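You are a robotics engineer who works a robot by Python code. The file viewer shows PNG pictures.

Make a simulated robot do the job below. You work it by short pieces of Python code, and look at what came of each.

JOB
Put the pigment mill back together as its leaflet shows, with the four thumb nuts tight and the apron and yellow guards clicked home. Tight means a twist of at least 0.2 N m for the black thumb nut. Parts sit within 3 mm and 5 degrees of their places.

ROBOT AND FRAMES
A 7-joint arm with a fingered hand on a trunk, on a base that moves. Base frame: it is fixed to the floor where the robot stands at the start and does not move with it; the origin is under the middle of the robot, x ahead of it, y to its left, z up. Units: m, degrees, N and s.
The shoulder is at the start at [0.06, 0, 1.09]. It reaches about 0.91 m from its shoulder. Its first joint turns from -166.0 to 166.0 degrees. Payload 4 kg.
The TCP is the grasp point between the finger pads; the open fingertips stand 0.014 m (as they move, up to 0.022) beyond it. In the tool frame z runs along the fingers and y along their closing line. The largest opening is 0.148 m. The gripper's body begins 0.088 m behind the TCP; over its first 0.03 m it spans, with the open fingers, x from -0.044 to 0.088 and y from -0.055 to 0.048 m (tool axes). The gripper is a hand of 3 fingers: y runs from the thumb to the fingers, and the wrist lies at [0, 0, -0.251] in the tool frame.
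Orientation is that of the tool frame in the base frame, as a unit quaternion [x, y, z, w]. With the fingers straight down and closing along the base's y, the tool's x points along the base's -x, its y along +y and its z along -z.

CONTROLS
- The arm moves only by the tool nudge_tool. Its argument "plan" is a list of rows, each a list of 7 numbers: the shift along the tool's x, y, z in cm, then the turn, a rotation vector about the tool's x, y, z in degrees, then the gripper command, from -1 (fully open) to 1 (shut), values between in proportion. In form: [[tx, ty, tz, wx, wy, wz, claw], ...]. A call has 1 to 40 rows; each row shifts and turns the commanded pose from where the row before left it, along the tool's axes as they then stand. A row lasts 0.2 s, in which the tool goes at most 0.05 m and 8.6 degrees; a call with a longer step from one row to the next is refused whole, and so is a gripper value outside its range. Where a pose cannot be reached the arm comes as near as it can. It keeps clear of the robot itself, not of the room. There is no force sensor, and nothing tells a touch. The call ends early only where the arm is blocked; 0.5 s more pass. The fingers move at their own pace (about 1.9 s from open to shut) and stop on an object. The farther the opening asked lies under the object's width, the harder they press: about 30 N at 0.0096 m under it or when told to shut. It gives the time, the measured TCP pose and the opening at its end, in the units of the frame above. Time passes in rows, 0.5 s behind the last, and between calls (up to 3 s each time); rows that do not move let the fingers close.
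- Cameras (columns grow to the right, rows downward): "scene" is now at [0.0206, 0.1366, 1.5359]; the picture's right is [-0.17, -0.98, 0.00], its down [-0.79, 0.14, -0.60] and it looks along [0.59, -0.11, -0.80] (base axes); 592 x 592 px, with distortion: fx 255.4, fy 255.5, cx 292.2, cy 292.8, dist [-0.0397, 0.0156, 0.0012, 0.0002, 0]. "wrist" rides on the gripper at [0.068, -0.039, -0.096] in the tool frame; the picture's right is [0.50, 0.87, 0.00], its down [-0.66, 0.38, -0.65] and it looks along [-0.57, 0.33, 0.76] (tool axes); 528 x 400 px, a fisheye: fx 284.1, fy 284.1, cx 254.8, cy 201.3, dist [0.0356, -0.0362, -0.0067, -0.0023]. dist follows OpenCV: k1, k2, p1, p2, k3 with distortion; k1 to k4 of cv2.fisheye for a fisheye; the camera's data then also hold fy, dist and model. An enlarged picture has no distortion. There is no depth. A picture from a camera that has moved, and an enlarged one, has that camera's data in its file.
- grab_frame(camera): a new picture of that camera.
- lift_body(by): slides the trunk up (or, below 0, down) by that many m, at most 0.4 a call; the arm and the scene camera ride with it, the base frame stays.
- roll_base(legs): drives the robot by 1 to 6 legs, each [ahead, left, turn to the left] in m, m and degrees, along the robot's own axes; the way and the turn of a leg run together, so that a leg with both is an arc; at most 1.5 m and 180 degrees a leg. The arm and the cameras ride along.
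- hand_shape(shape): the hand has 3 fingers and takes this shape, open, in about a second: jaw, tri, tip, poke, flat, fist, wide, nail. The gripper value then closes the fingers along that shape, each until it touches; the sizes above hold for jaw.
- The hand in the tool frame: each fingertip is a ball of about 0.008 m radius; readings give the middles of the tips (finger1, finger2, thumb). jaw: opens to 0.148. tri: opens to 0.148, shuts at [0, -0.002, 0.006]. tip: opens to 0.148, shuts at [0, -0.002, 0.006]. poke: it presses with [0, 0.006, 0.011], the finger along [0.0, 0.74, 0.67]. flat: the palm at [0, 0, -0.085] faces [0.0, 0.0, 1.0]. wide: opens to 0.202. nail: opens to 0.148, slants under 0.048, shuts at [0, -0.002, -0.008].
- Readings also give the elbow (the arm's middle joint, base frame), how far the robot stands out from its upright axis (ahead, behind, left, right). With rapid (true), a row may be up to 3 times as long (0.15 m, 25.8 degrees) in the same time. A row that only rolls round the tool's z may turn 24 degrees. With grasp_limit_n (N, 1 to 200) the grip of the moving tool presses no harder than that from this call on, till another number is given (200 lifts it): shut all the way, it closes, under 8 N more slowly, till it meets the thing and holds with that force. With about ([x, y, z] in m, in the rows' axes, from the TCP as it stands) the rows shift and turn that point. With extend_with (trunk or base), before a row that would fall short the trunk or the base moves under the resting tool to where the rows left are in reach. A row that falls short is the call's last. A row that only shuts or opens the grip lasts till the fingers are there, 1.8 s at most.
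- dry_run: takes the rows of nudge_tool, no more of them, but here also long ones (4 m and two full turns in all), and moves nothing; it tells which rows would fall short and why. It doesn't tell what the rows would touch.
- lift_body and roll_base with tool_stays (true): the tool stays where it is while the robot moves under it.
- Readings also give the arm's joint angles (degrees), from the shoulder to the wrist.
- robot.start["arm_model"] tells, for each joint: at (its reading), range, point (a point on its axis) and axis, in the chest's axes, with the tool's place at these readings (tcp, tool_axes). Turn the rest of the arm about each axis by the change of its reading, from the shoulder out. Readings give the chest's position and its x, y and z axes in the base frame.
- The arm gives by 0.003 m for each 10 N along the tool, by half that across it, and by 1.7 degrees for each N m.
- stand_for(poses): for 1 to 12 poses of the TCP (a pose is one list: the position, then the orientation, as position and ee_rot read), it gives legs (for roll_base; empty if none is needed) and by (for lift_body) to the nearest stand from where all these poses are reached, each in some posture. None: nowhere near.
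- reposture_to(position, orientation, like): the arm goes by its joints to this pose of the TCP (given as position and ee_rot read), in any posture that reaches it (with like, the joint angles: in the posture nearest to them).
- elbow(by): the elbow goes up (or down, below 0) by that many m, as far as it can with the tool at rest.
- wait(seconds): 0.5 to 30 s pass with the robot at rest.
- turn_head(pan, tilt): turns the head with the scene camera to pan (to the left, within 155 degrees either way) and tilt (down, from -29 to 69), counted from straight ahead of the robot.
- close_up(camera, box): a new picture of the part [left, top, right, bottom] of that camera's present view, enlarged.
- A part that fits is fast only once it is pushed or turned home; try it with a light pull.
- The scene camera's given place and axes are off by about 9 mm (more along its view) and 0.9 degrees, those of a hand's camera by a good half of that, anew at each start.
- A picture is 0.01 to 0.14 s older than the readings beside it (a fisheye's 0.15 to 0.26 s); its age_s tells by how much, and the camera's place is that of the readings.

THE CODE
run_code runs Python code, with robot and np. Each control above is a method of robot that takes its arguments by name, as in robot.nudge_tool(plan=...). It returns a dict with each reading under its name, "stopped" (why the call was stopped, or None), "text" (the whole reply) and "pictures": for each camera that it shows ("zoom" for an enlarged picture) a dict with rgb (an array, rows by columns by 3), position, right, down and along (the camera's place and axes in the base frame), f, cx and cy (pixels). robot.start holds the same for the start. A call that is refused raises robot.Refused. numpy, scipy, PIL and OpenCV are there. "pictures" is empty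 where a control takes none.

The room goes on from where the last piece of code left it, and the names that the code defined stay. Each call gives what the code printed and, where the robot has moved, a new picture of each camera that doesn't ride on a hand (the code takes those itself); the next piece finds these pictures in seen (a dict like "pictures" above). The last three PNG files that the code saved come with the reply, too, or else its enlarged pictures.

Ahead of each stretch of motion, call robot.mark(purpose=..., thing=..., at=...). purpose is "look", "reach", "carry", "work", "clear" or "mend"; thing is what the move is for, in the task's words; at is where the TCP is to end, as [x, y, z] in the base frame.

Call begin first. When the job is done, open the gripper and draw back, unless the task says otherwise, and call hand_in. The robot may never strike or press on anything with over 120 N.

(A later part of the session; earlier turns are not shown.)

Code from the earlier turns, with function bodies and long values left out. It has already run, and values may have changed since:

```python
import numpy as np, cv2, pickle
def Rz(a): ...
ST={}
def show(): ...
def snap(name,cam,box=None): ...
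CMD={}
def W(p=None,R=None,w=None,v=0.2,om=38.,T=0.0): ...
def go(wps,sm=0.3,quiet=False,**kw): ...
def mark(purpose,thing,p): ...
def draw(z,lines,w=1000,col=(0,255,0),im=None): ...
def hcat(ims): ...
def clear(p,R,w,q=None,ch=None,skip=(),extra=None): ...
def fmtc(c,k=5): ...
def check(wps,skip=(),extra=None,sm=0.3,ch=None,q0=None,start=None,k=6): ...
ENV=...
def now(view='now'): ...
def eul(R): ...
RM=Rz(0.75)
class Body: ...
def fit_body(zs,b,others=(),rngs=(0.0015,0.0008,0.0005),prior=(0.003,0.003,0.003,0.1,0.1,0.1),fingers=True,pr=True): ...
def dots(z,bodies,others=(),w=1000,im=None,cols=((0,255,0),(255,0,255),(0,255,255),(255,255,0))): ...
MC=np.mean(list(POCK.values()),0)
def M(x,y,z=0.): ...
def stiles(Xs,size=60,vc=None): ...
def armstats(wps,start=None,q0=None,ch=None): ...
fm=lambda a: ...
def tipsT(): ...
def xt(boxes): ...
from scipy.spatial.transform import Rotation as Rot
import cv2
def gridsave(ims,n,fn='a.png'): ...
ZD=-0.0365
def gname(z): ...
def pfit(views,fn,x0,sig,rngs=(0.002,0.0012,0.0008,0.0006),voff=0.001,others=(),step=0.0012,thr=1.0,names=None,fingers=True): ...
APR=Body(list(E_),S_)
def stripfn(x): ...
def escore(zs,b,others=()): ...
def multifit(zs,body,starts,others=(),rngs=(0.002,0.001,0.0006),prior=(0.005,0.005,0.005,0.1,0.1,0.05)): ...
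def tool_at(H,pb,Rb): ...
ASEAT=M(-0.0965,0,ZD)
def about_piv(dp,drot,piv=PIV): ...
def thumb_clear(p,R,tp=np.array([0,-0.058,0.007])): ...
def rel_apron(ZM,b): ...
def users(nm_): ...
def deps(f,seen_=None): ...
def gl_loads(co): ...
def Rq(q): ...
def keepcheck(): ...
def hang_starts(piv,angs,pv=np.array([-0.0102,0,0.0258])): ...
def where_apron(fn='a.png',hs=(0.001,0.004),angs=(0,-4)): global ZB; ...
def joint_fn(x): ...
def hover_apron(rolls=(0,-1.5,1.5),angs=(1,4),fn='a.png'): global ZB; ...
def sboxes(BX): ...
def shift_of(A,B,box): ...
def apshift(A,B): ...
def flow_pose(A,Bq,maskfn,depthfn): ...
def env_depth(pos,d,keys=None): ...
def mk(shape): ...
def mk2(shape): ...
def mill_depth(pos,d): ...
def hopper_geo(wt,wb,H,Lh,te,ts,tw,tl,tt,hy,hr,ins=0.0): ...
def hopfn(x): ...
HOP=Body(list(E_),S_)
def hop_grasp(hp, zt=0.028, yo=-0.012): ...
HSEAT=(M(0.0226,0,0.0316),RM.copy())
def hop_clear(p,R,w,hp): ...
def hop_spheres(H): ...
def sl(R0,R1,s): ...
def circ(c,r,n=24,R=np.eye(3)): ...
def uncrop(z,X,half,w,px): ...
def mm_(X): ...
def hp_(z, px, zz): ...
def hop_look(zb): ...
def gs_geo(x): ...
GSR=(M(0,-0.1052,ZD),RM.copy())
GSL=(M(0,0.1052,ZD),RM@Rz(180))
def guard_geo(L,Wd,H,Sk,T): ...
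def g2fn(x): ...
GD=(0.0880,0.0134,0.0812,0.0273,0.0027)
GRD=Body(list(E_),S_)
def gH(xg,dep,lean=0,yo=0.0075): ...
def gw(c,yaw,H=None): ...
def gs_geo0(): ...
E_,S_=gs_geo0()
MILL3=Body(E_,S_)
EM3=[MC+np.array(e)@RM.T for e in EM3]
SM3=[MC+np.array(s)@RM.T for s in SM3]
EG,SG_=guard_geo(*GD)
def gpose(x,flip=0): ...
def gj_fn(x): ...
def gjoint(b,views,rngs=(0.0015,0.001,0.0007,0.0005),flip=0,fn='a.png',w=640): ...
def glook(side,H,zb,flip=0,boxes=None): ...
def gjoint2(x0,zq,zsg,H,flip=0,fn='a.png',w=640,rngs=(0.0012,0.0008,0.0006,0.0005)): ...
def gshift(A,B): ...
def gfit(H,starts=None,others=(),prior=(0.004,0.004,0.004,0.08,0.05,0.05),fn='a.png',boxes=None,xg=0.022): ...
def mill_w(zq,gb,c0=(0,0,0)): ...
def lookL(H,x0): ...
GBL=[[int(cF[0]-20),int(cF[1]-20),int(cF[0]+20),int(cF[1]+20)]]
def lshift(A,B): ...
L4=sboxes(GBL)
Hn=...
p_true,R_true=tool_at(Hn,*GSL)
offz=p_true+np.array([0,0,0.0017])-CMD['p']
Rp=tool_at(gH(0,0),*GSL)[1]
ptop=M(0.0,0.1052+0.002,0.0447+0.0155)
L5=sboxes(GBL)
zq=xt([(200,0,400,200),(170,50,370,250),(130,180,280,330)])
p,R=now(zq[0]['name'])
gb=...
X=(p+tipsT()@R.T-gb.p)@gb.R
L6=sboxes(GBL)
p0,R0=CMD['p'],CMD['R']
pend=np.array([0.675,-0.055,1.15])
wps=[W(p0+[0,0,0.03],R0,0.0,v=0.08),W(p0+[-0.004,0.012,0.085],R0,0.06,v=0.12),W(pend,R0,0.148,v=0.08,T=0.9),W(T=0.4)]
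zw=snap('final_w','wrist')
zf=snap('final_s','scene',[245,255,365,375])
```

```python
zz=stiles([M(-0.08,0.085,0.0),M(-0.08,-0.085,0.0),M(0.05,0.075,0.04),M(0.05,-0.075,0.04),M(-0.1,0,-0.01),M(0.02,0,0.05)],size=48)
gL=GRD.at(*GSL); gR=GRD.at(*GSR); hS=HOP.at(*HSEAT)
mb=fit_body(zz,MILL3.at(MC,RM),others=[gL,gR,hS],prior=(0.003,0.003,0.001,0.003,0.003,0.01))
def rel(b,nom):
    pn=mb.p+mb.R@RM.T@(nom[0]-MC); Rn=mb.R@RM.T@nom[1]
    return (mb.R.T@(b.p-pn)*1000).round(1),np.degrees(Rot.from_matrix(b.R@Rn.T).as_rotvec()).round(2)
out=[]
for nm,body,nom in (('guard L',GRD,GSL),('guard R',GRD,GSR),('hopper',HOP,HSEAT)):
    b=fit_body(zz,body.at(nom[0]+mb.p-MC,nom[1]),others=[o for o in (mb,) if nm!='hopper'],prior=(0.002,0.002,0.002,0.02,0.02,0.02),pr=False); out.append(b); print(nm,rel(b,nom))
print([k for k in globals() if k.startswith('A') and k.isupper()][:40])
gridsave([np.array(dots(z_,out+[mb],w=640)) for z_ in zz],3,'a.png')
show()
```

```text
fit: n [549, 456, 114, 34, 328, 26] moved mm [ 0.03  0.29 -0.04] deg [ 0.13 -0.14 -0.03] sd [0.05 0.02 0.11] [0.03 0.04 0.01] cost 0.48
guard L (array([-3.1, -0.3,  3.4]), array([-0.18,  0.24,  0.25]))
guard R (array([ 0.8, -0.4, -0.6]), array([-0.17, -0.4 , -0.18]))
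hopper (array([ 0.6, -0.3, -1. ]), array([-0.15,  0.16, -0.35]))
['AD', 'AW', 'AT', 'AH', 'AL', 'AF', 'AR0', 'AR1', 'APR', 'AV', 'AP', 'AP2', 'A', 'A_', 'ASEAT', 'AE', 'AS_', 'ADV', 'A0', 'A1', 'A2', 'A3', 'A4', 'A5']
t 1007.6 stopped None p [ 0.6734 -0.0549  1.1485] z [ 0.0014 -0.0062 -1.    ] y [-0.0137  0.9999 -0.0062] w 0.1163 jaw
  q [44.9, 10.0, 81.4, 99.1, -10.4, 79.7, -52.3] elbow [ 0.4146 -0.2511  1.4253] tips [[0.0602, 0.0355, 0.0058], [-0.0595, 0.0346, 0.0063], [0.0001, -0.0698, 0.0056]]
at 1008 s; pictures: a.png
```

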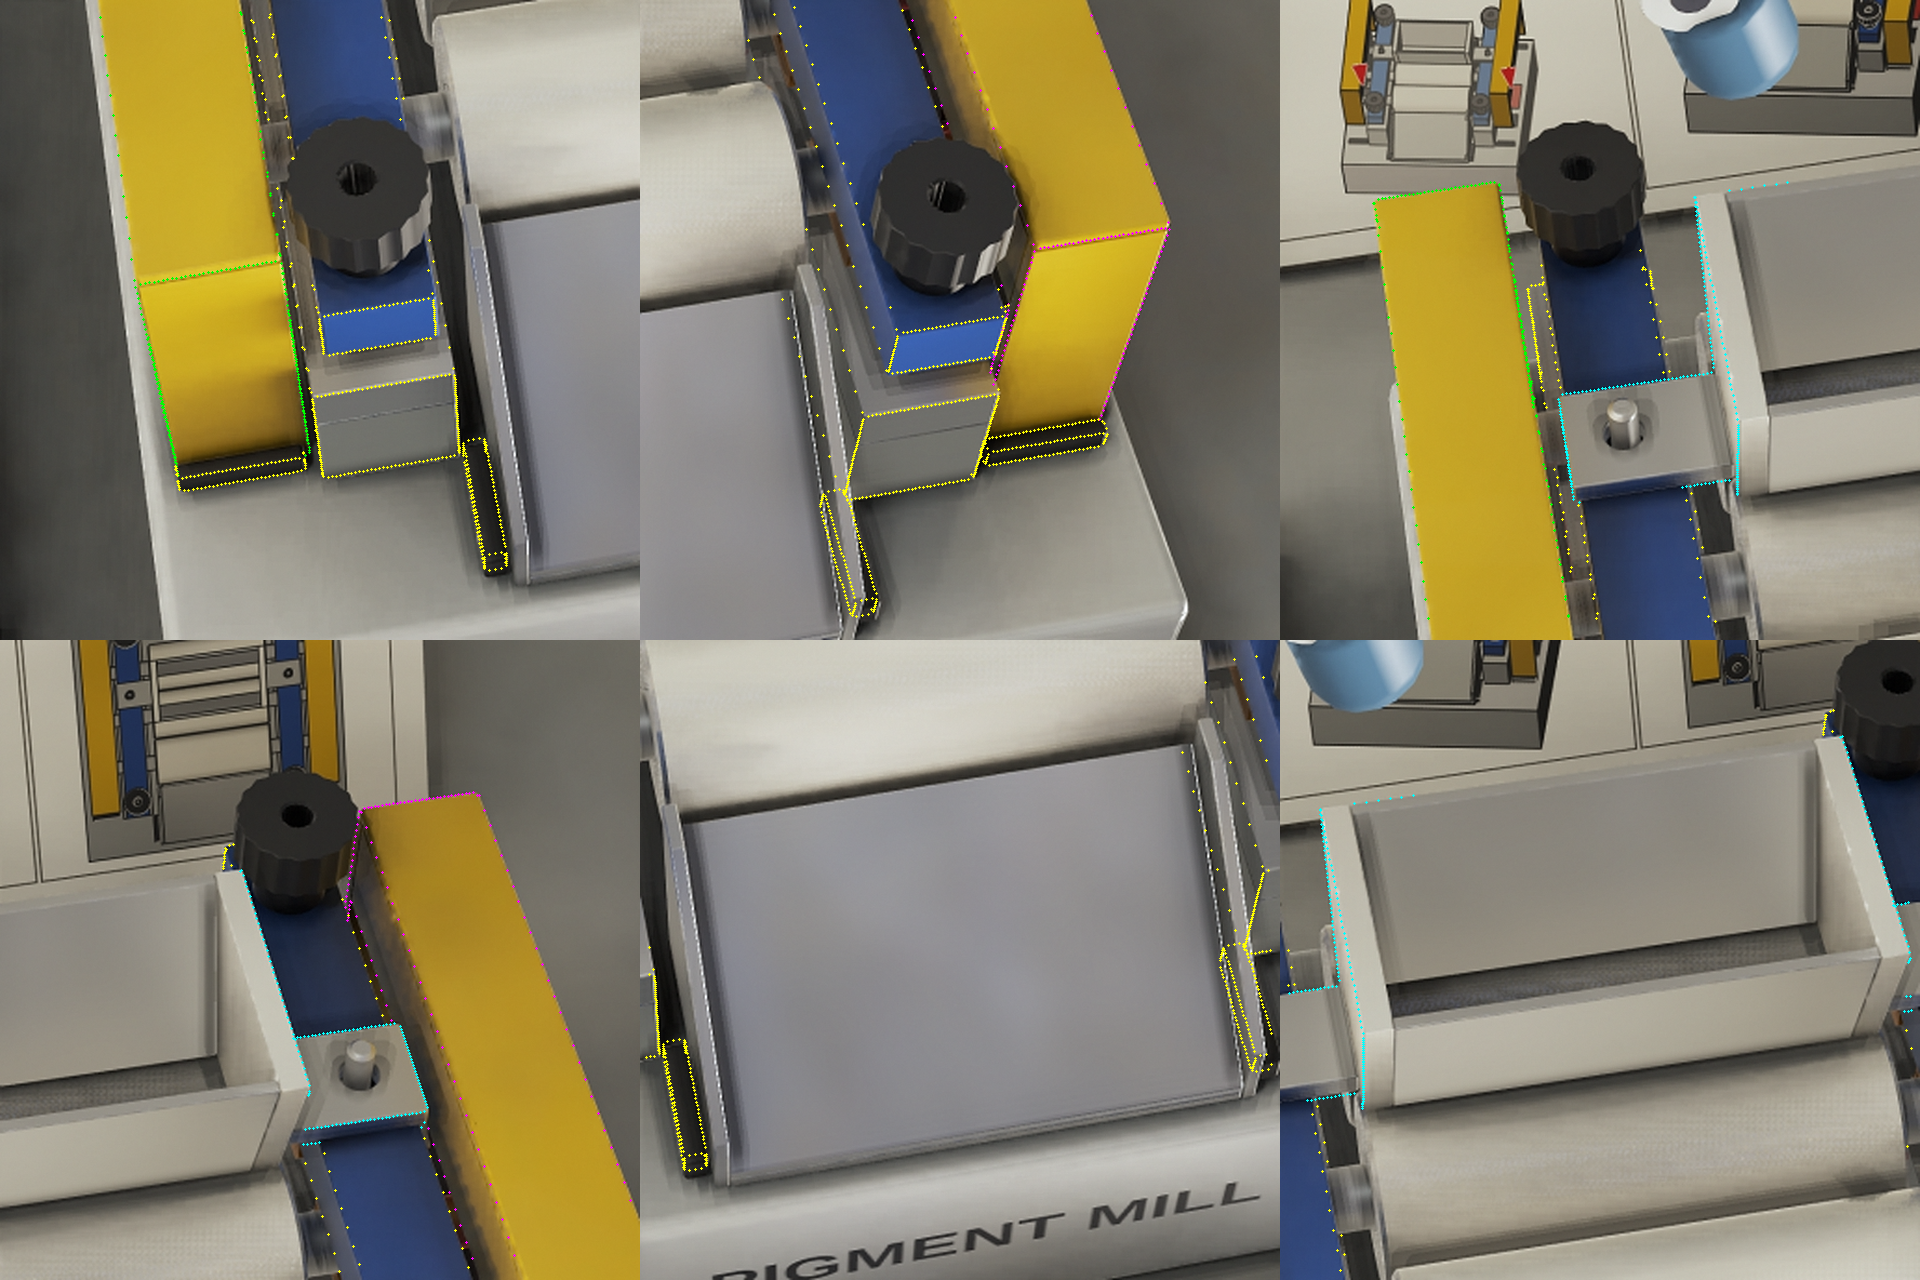

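```python
zq=xt([(120,0,300,180),(0,0,160,160),(170,0,330,110)])
p_,R_=now(zq[0]['name'])
def four(x):
    E=list(EM3);S=list(SM3)
    for k,y in ((0,0.1052),(6,-0.1052)):
        p,R=gpose(np.array([x[k],y+x[k+1],ZD+x[k+2],x[k+3],x[k+4],x[k+5]])); E+=[p+e@R.T for e in EG]; S+=[p+s@R.T for s in SG_]
    return E,S
x4,o4=pfit(list(zz[:4])+list(zq),four,np.zeros(12),[0.002,0.002,0.002,1,1,1]*2,rngs=(0.0015,0.001,0.0007,0.0005),voff=0.002,names=['Lx','Ly','Lz','Lrx','Lry','Lrz','Rx','Ry','Rz','Rrx','Rry','Rrz'])
b=fit_body(zz[:2]+[zz[4]],APR.at(ASEAT[0]+mb.p-MC,ASEAT[1]),prior=(0.001,0.002,0.001,0.02,0.02,0.02),pr=False); print('apron',rel(b,ASEAT))
E_,S_=four(x4)
gridsave([np.array(dots(z_,[Body([e+o4[gname(z_)] for e in E_],[s+o4[gname(z_)] for s in S_])],w=640)) for z_ in zq]+[np.array(draw(z_,b.lines(),w=640)) for z_ in (zz[0],zz[4],zz[1])],3,'a.png')
zo=snap('final_room','scene',[0,170,440,440]); draw(zo,[],w=1400).save('b.png')
```

```text
n [966, 779, 686, 476, 786, 1228, 687] med res mm 0.18
Lx=0.0003(0.0002) Ly=-0.0002(0.0001) Lz=0.0011(0.0002) Lrx=-0.1454(0.0541) Lry=-0.4313(0.1428) Lrz=0.1792(0.0202) Rx=0.0000(0.0002) Ry=-0.0004(0.0002) Rz=0.0005(0.0002) Rrx=-0.2630(0.1100) Rry=-0.2727(0.0853) Rrz=-0.2826(0.0426)
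{'s1007.6': [0.3, 0.2, -0.9], 'w1007.6': [0.2, -1.2, -1.2]}
Traceback (most recent call last):
  File "code602", line 9, in <module>
    b=fit_body(zz[:2]+[zz[4]],APR.at(ASEAT[0]+mb.p-MC,ASEAT[1]),prior=(0.001,0.002,0.001,0.02,0.02,0.02),pr=False); print('apron',rel(b,ASEAT))
ValueError: matmul: Input operand 1 does not have enough dimensions (has 0, gufunc core with signature (n?,k),(k,m?)->(n?,m?) requires 1)
at 1008 s; pictures: 2644_zoom.png, 2645_zoom.png, 2646_zoom.png
```

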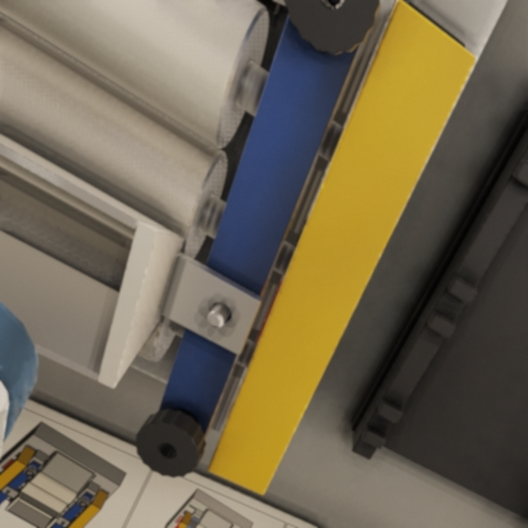

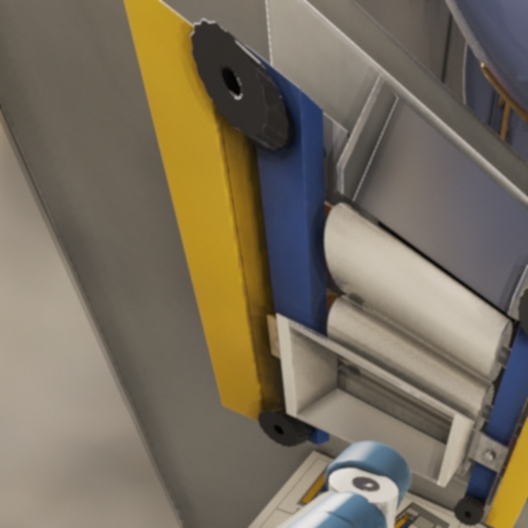

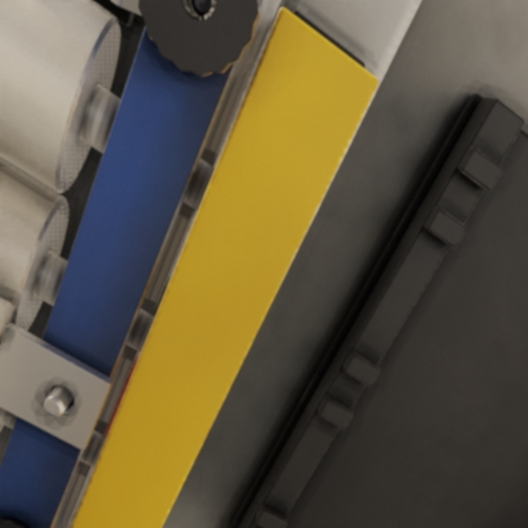

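```python
print(ASEAT, ENV['apronH']['c'],ENV['apronL']['c'])
a0=np.array(ASEAT,float); a0=a0 if abs(a0[0]-0.59)<0.05 else M(*a0)
best=[]
for fl in (0,180):
    b=fit_body(zz[:2]+[zz[4]],APR.at(a0+mb.p-MC,RM@Rz(fl)),prior=(0.001,0.002,0.001,0.02,0.02,0.02),pr=False); best.append((escore(zz[:2]+[zz[4]],b,()),fl,b))
sc,fl,b=max(best,key=lambda t:t[0]); print('apron',round(sc,2),fl,rel(b,(a0,RM@Rz(fl))),mm_(a0))
gridsave([np.array(draw(z_,b.lines(),w=640)) for z_ in (zz[0],zz[4],zz[1])],3,'a.png')
zo=snap('final_room','scene',[0,150,440,450]); draw(zo,[],w=1200).save('b.png')
```

```text
[ 0.5913 -0.1907  0.9203] [ 0.6047 -0.1905  0.9478] [ 0.5767 -0.1909  0.9388]
apron 0.86 0 (array([-1.5,  0.1,  2. ]), array([-0.08,  0.32, -0.3 ])) [-96.5  -0.  -36.5]
at 1008 s; pictures: a.png, b.png
```

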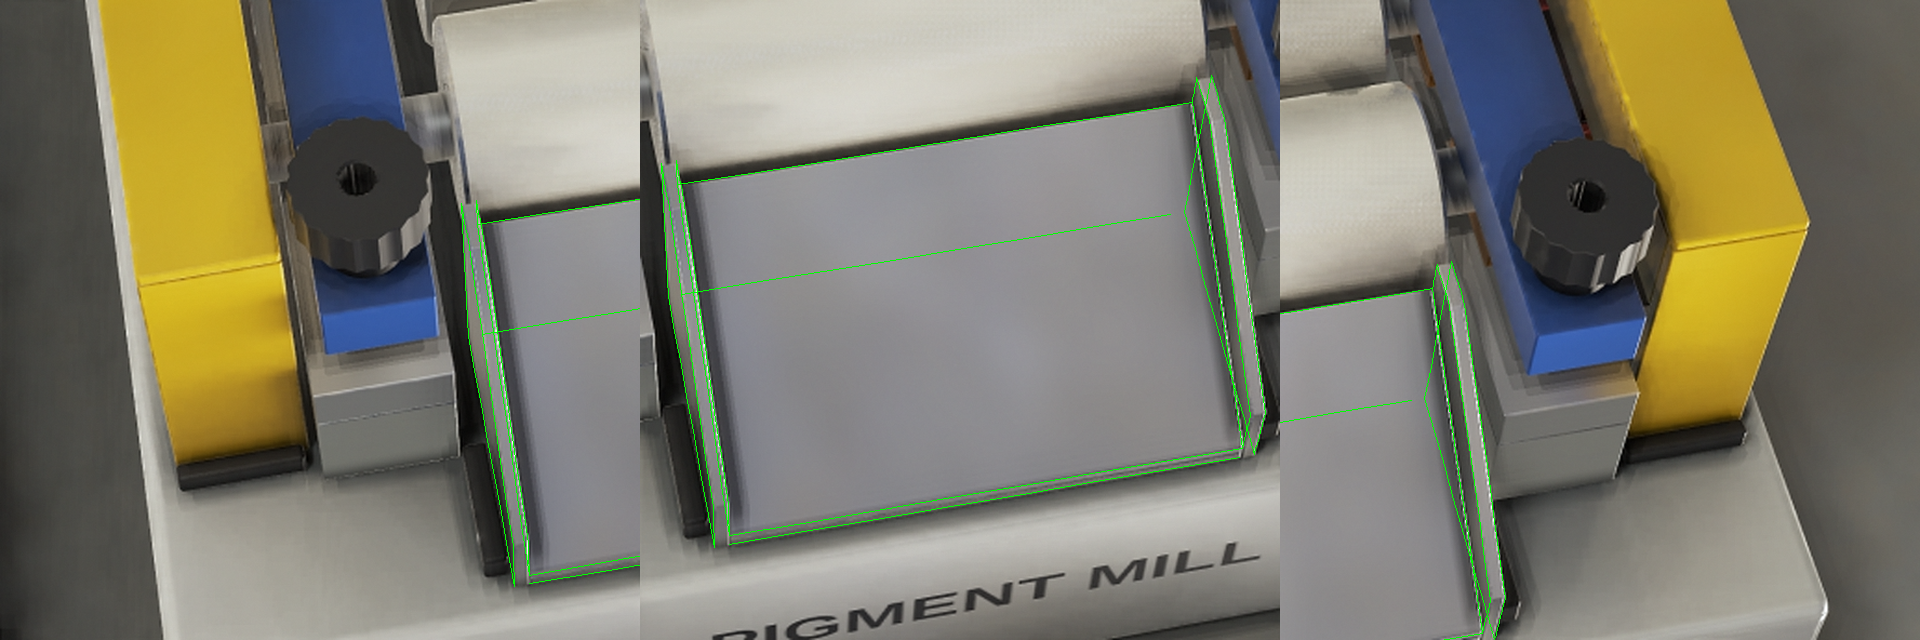

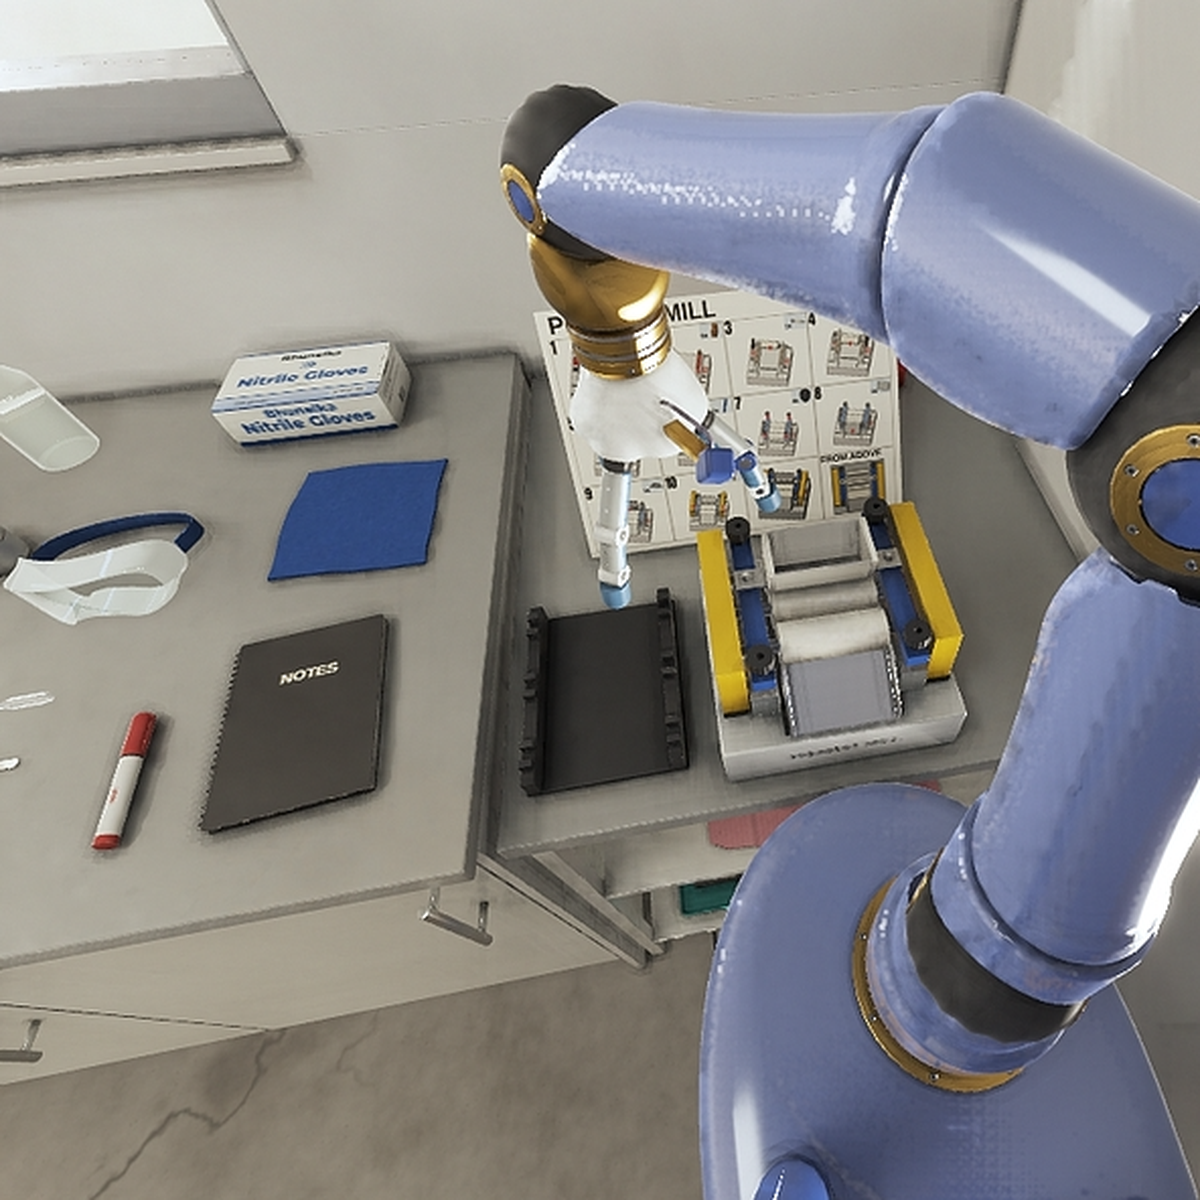

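Request:
hand_in()

```text
Handed in.
```

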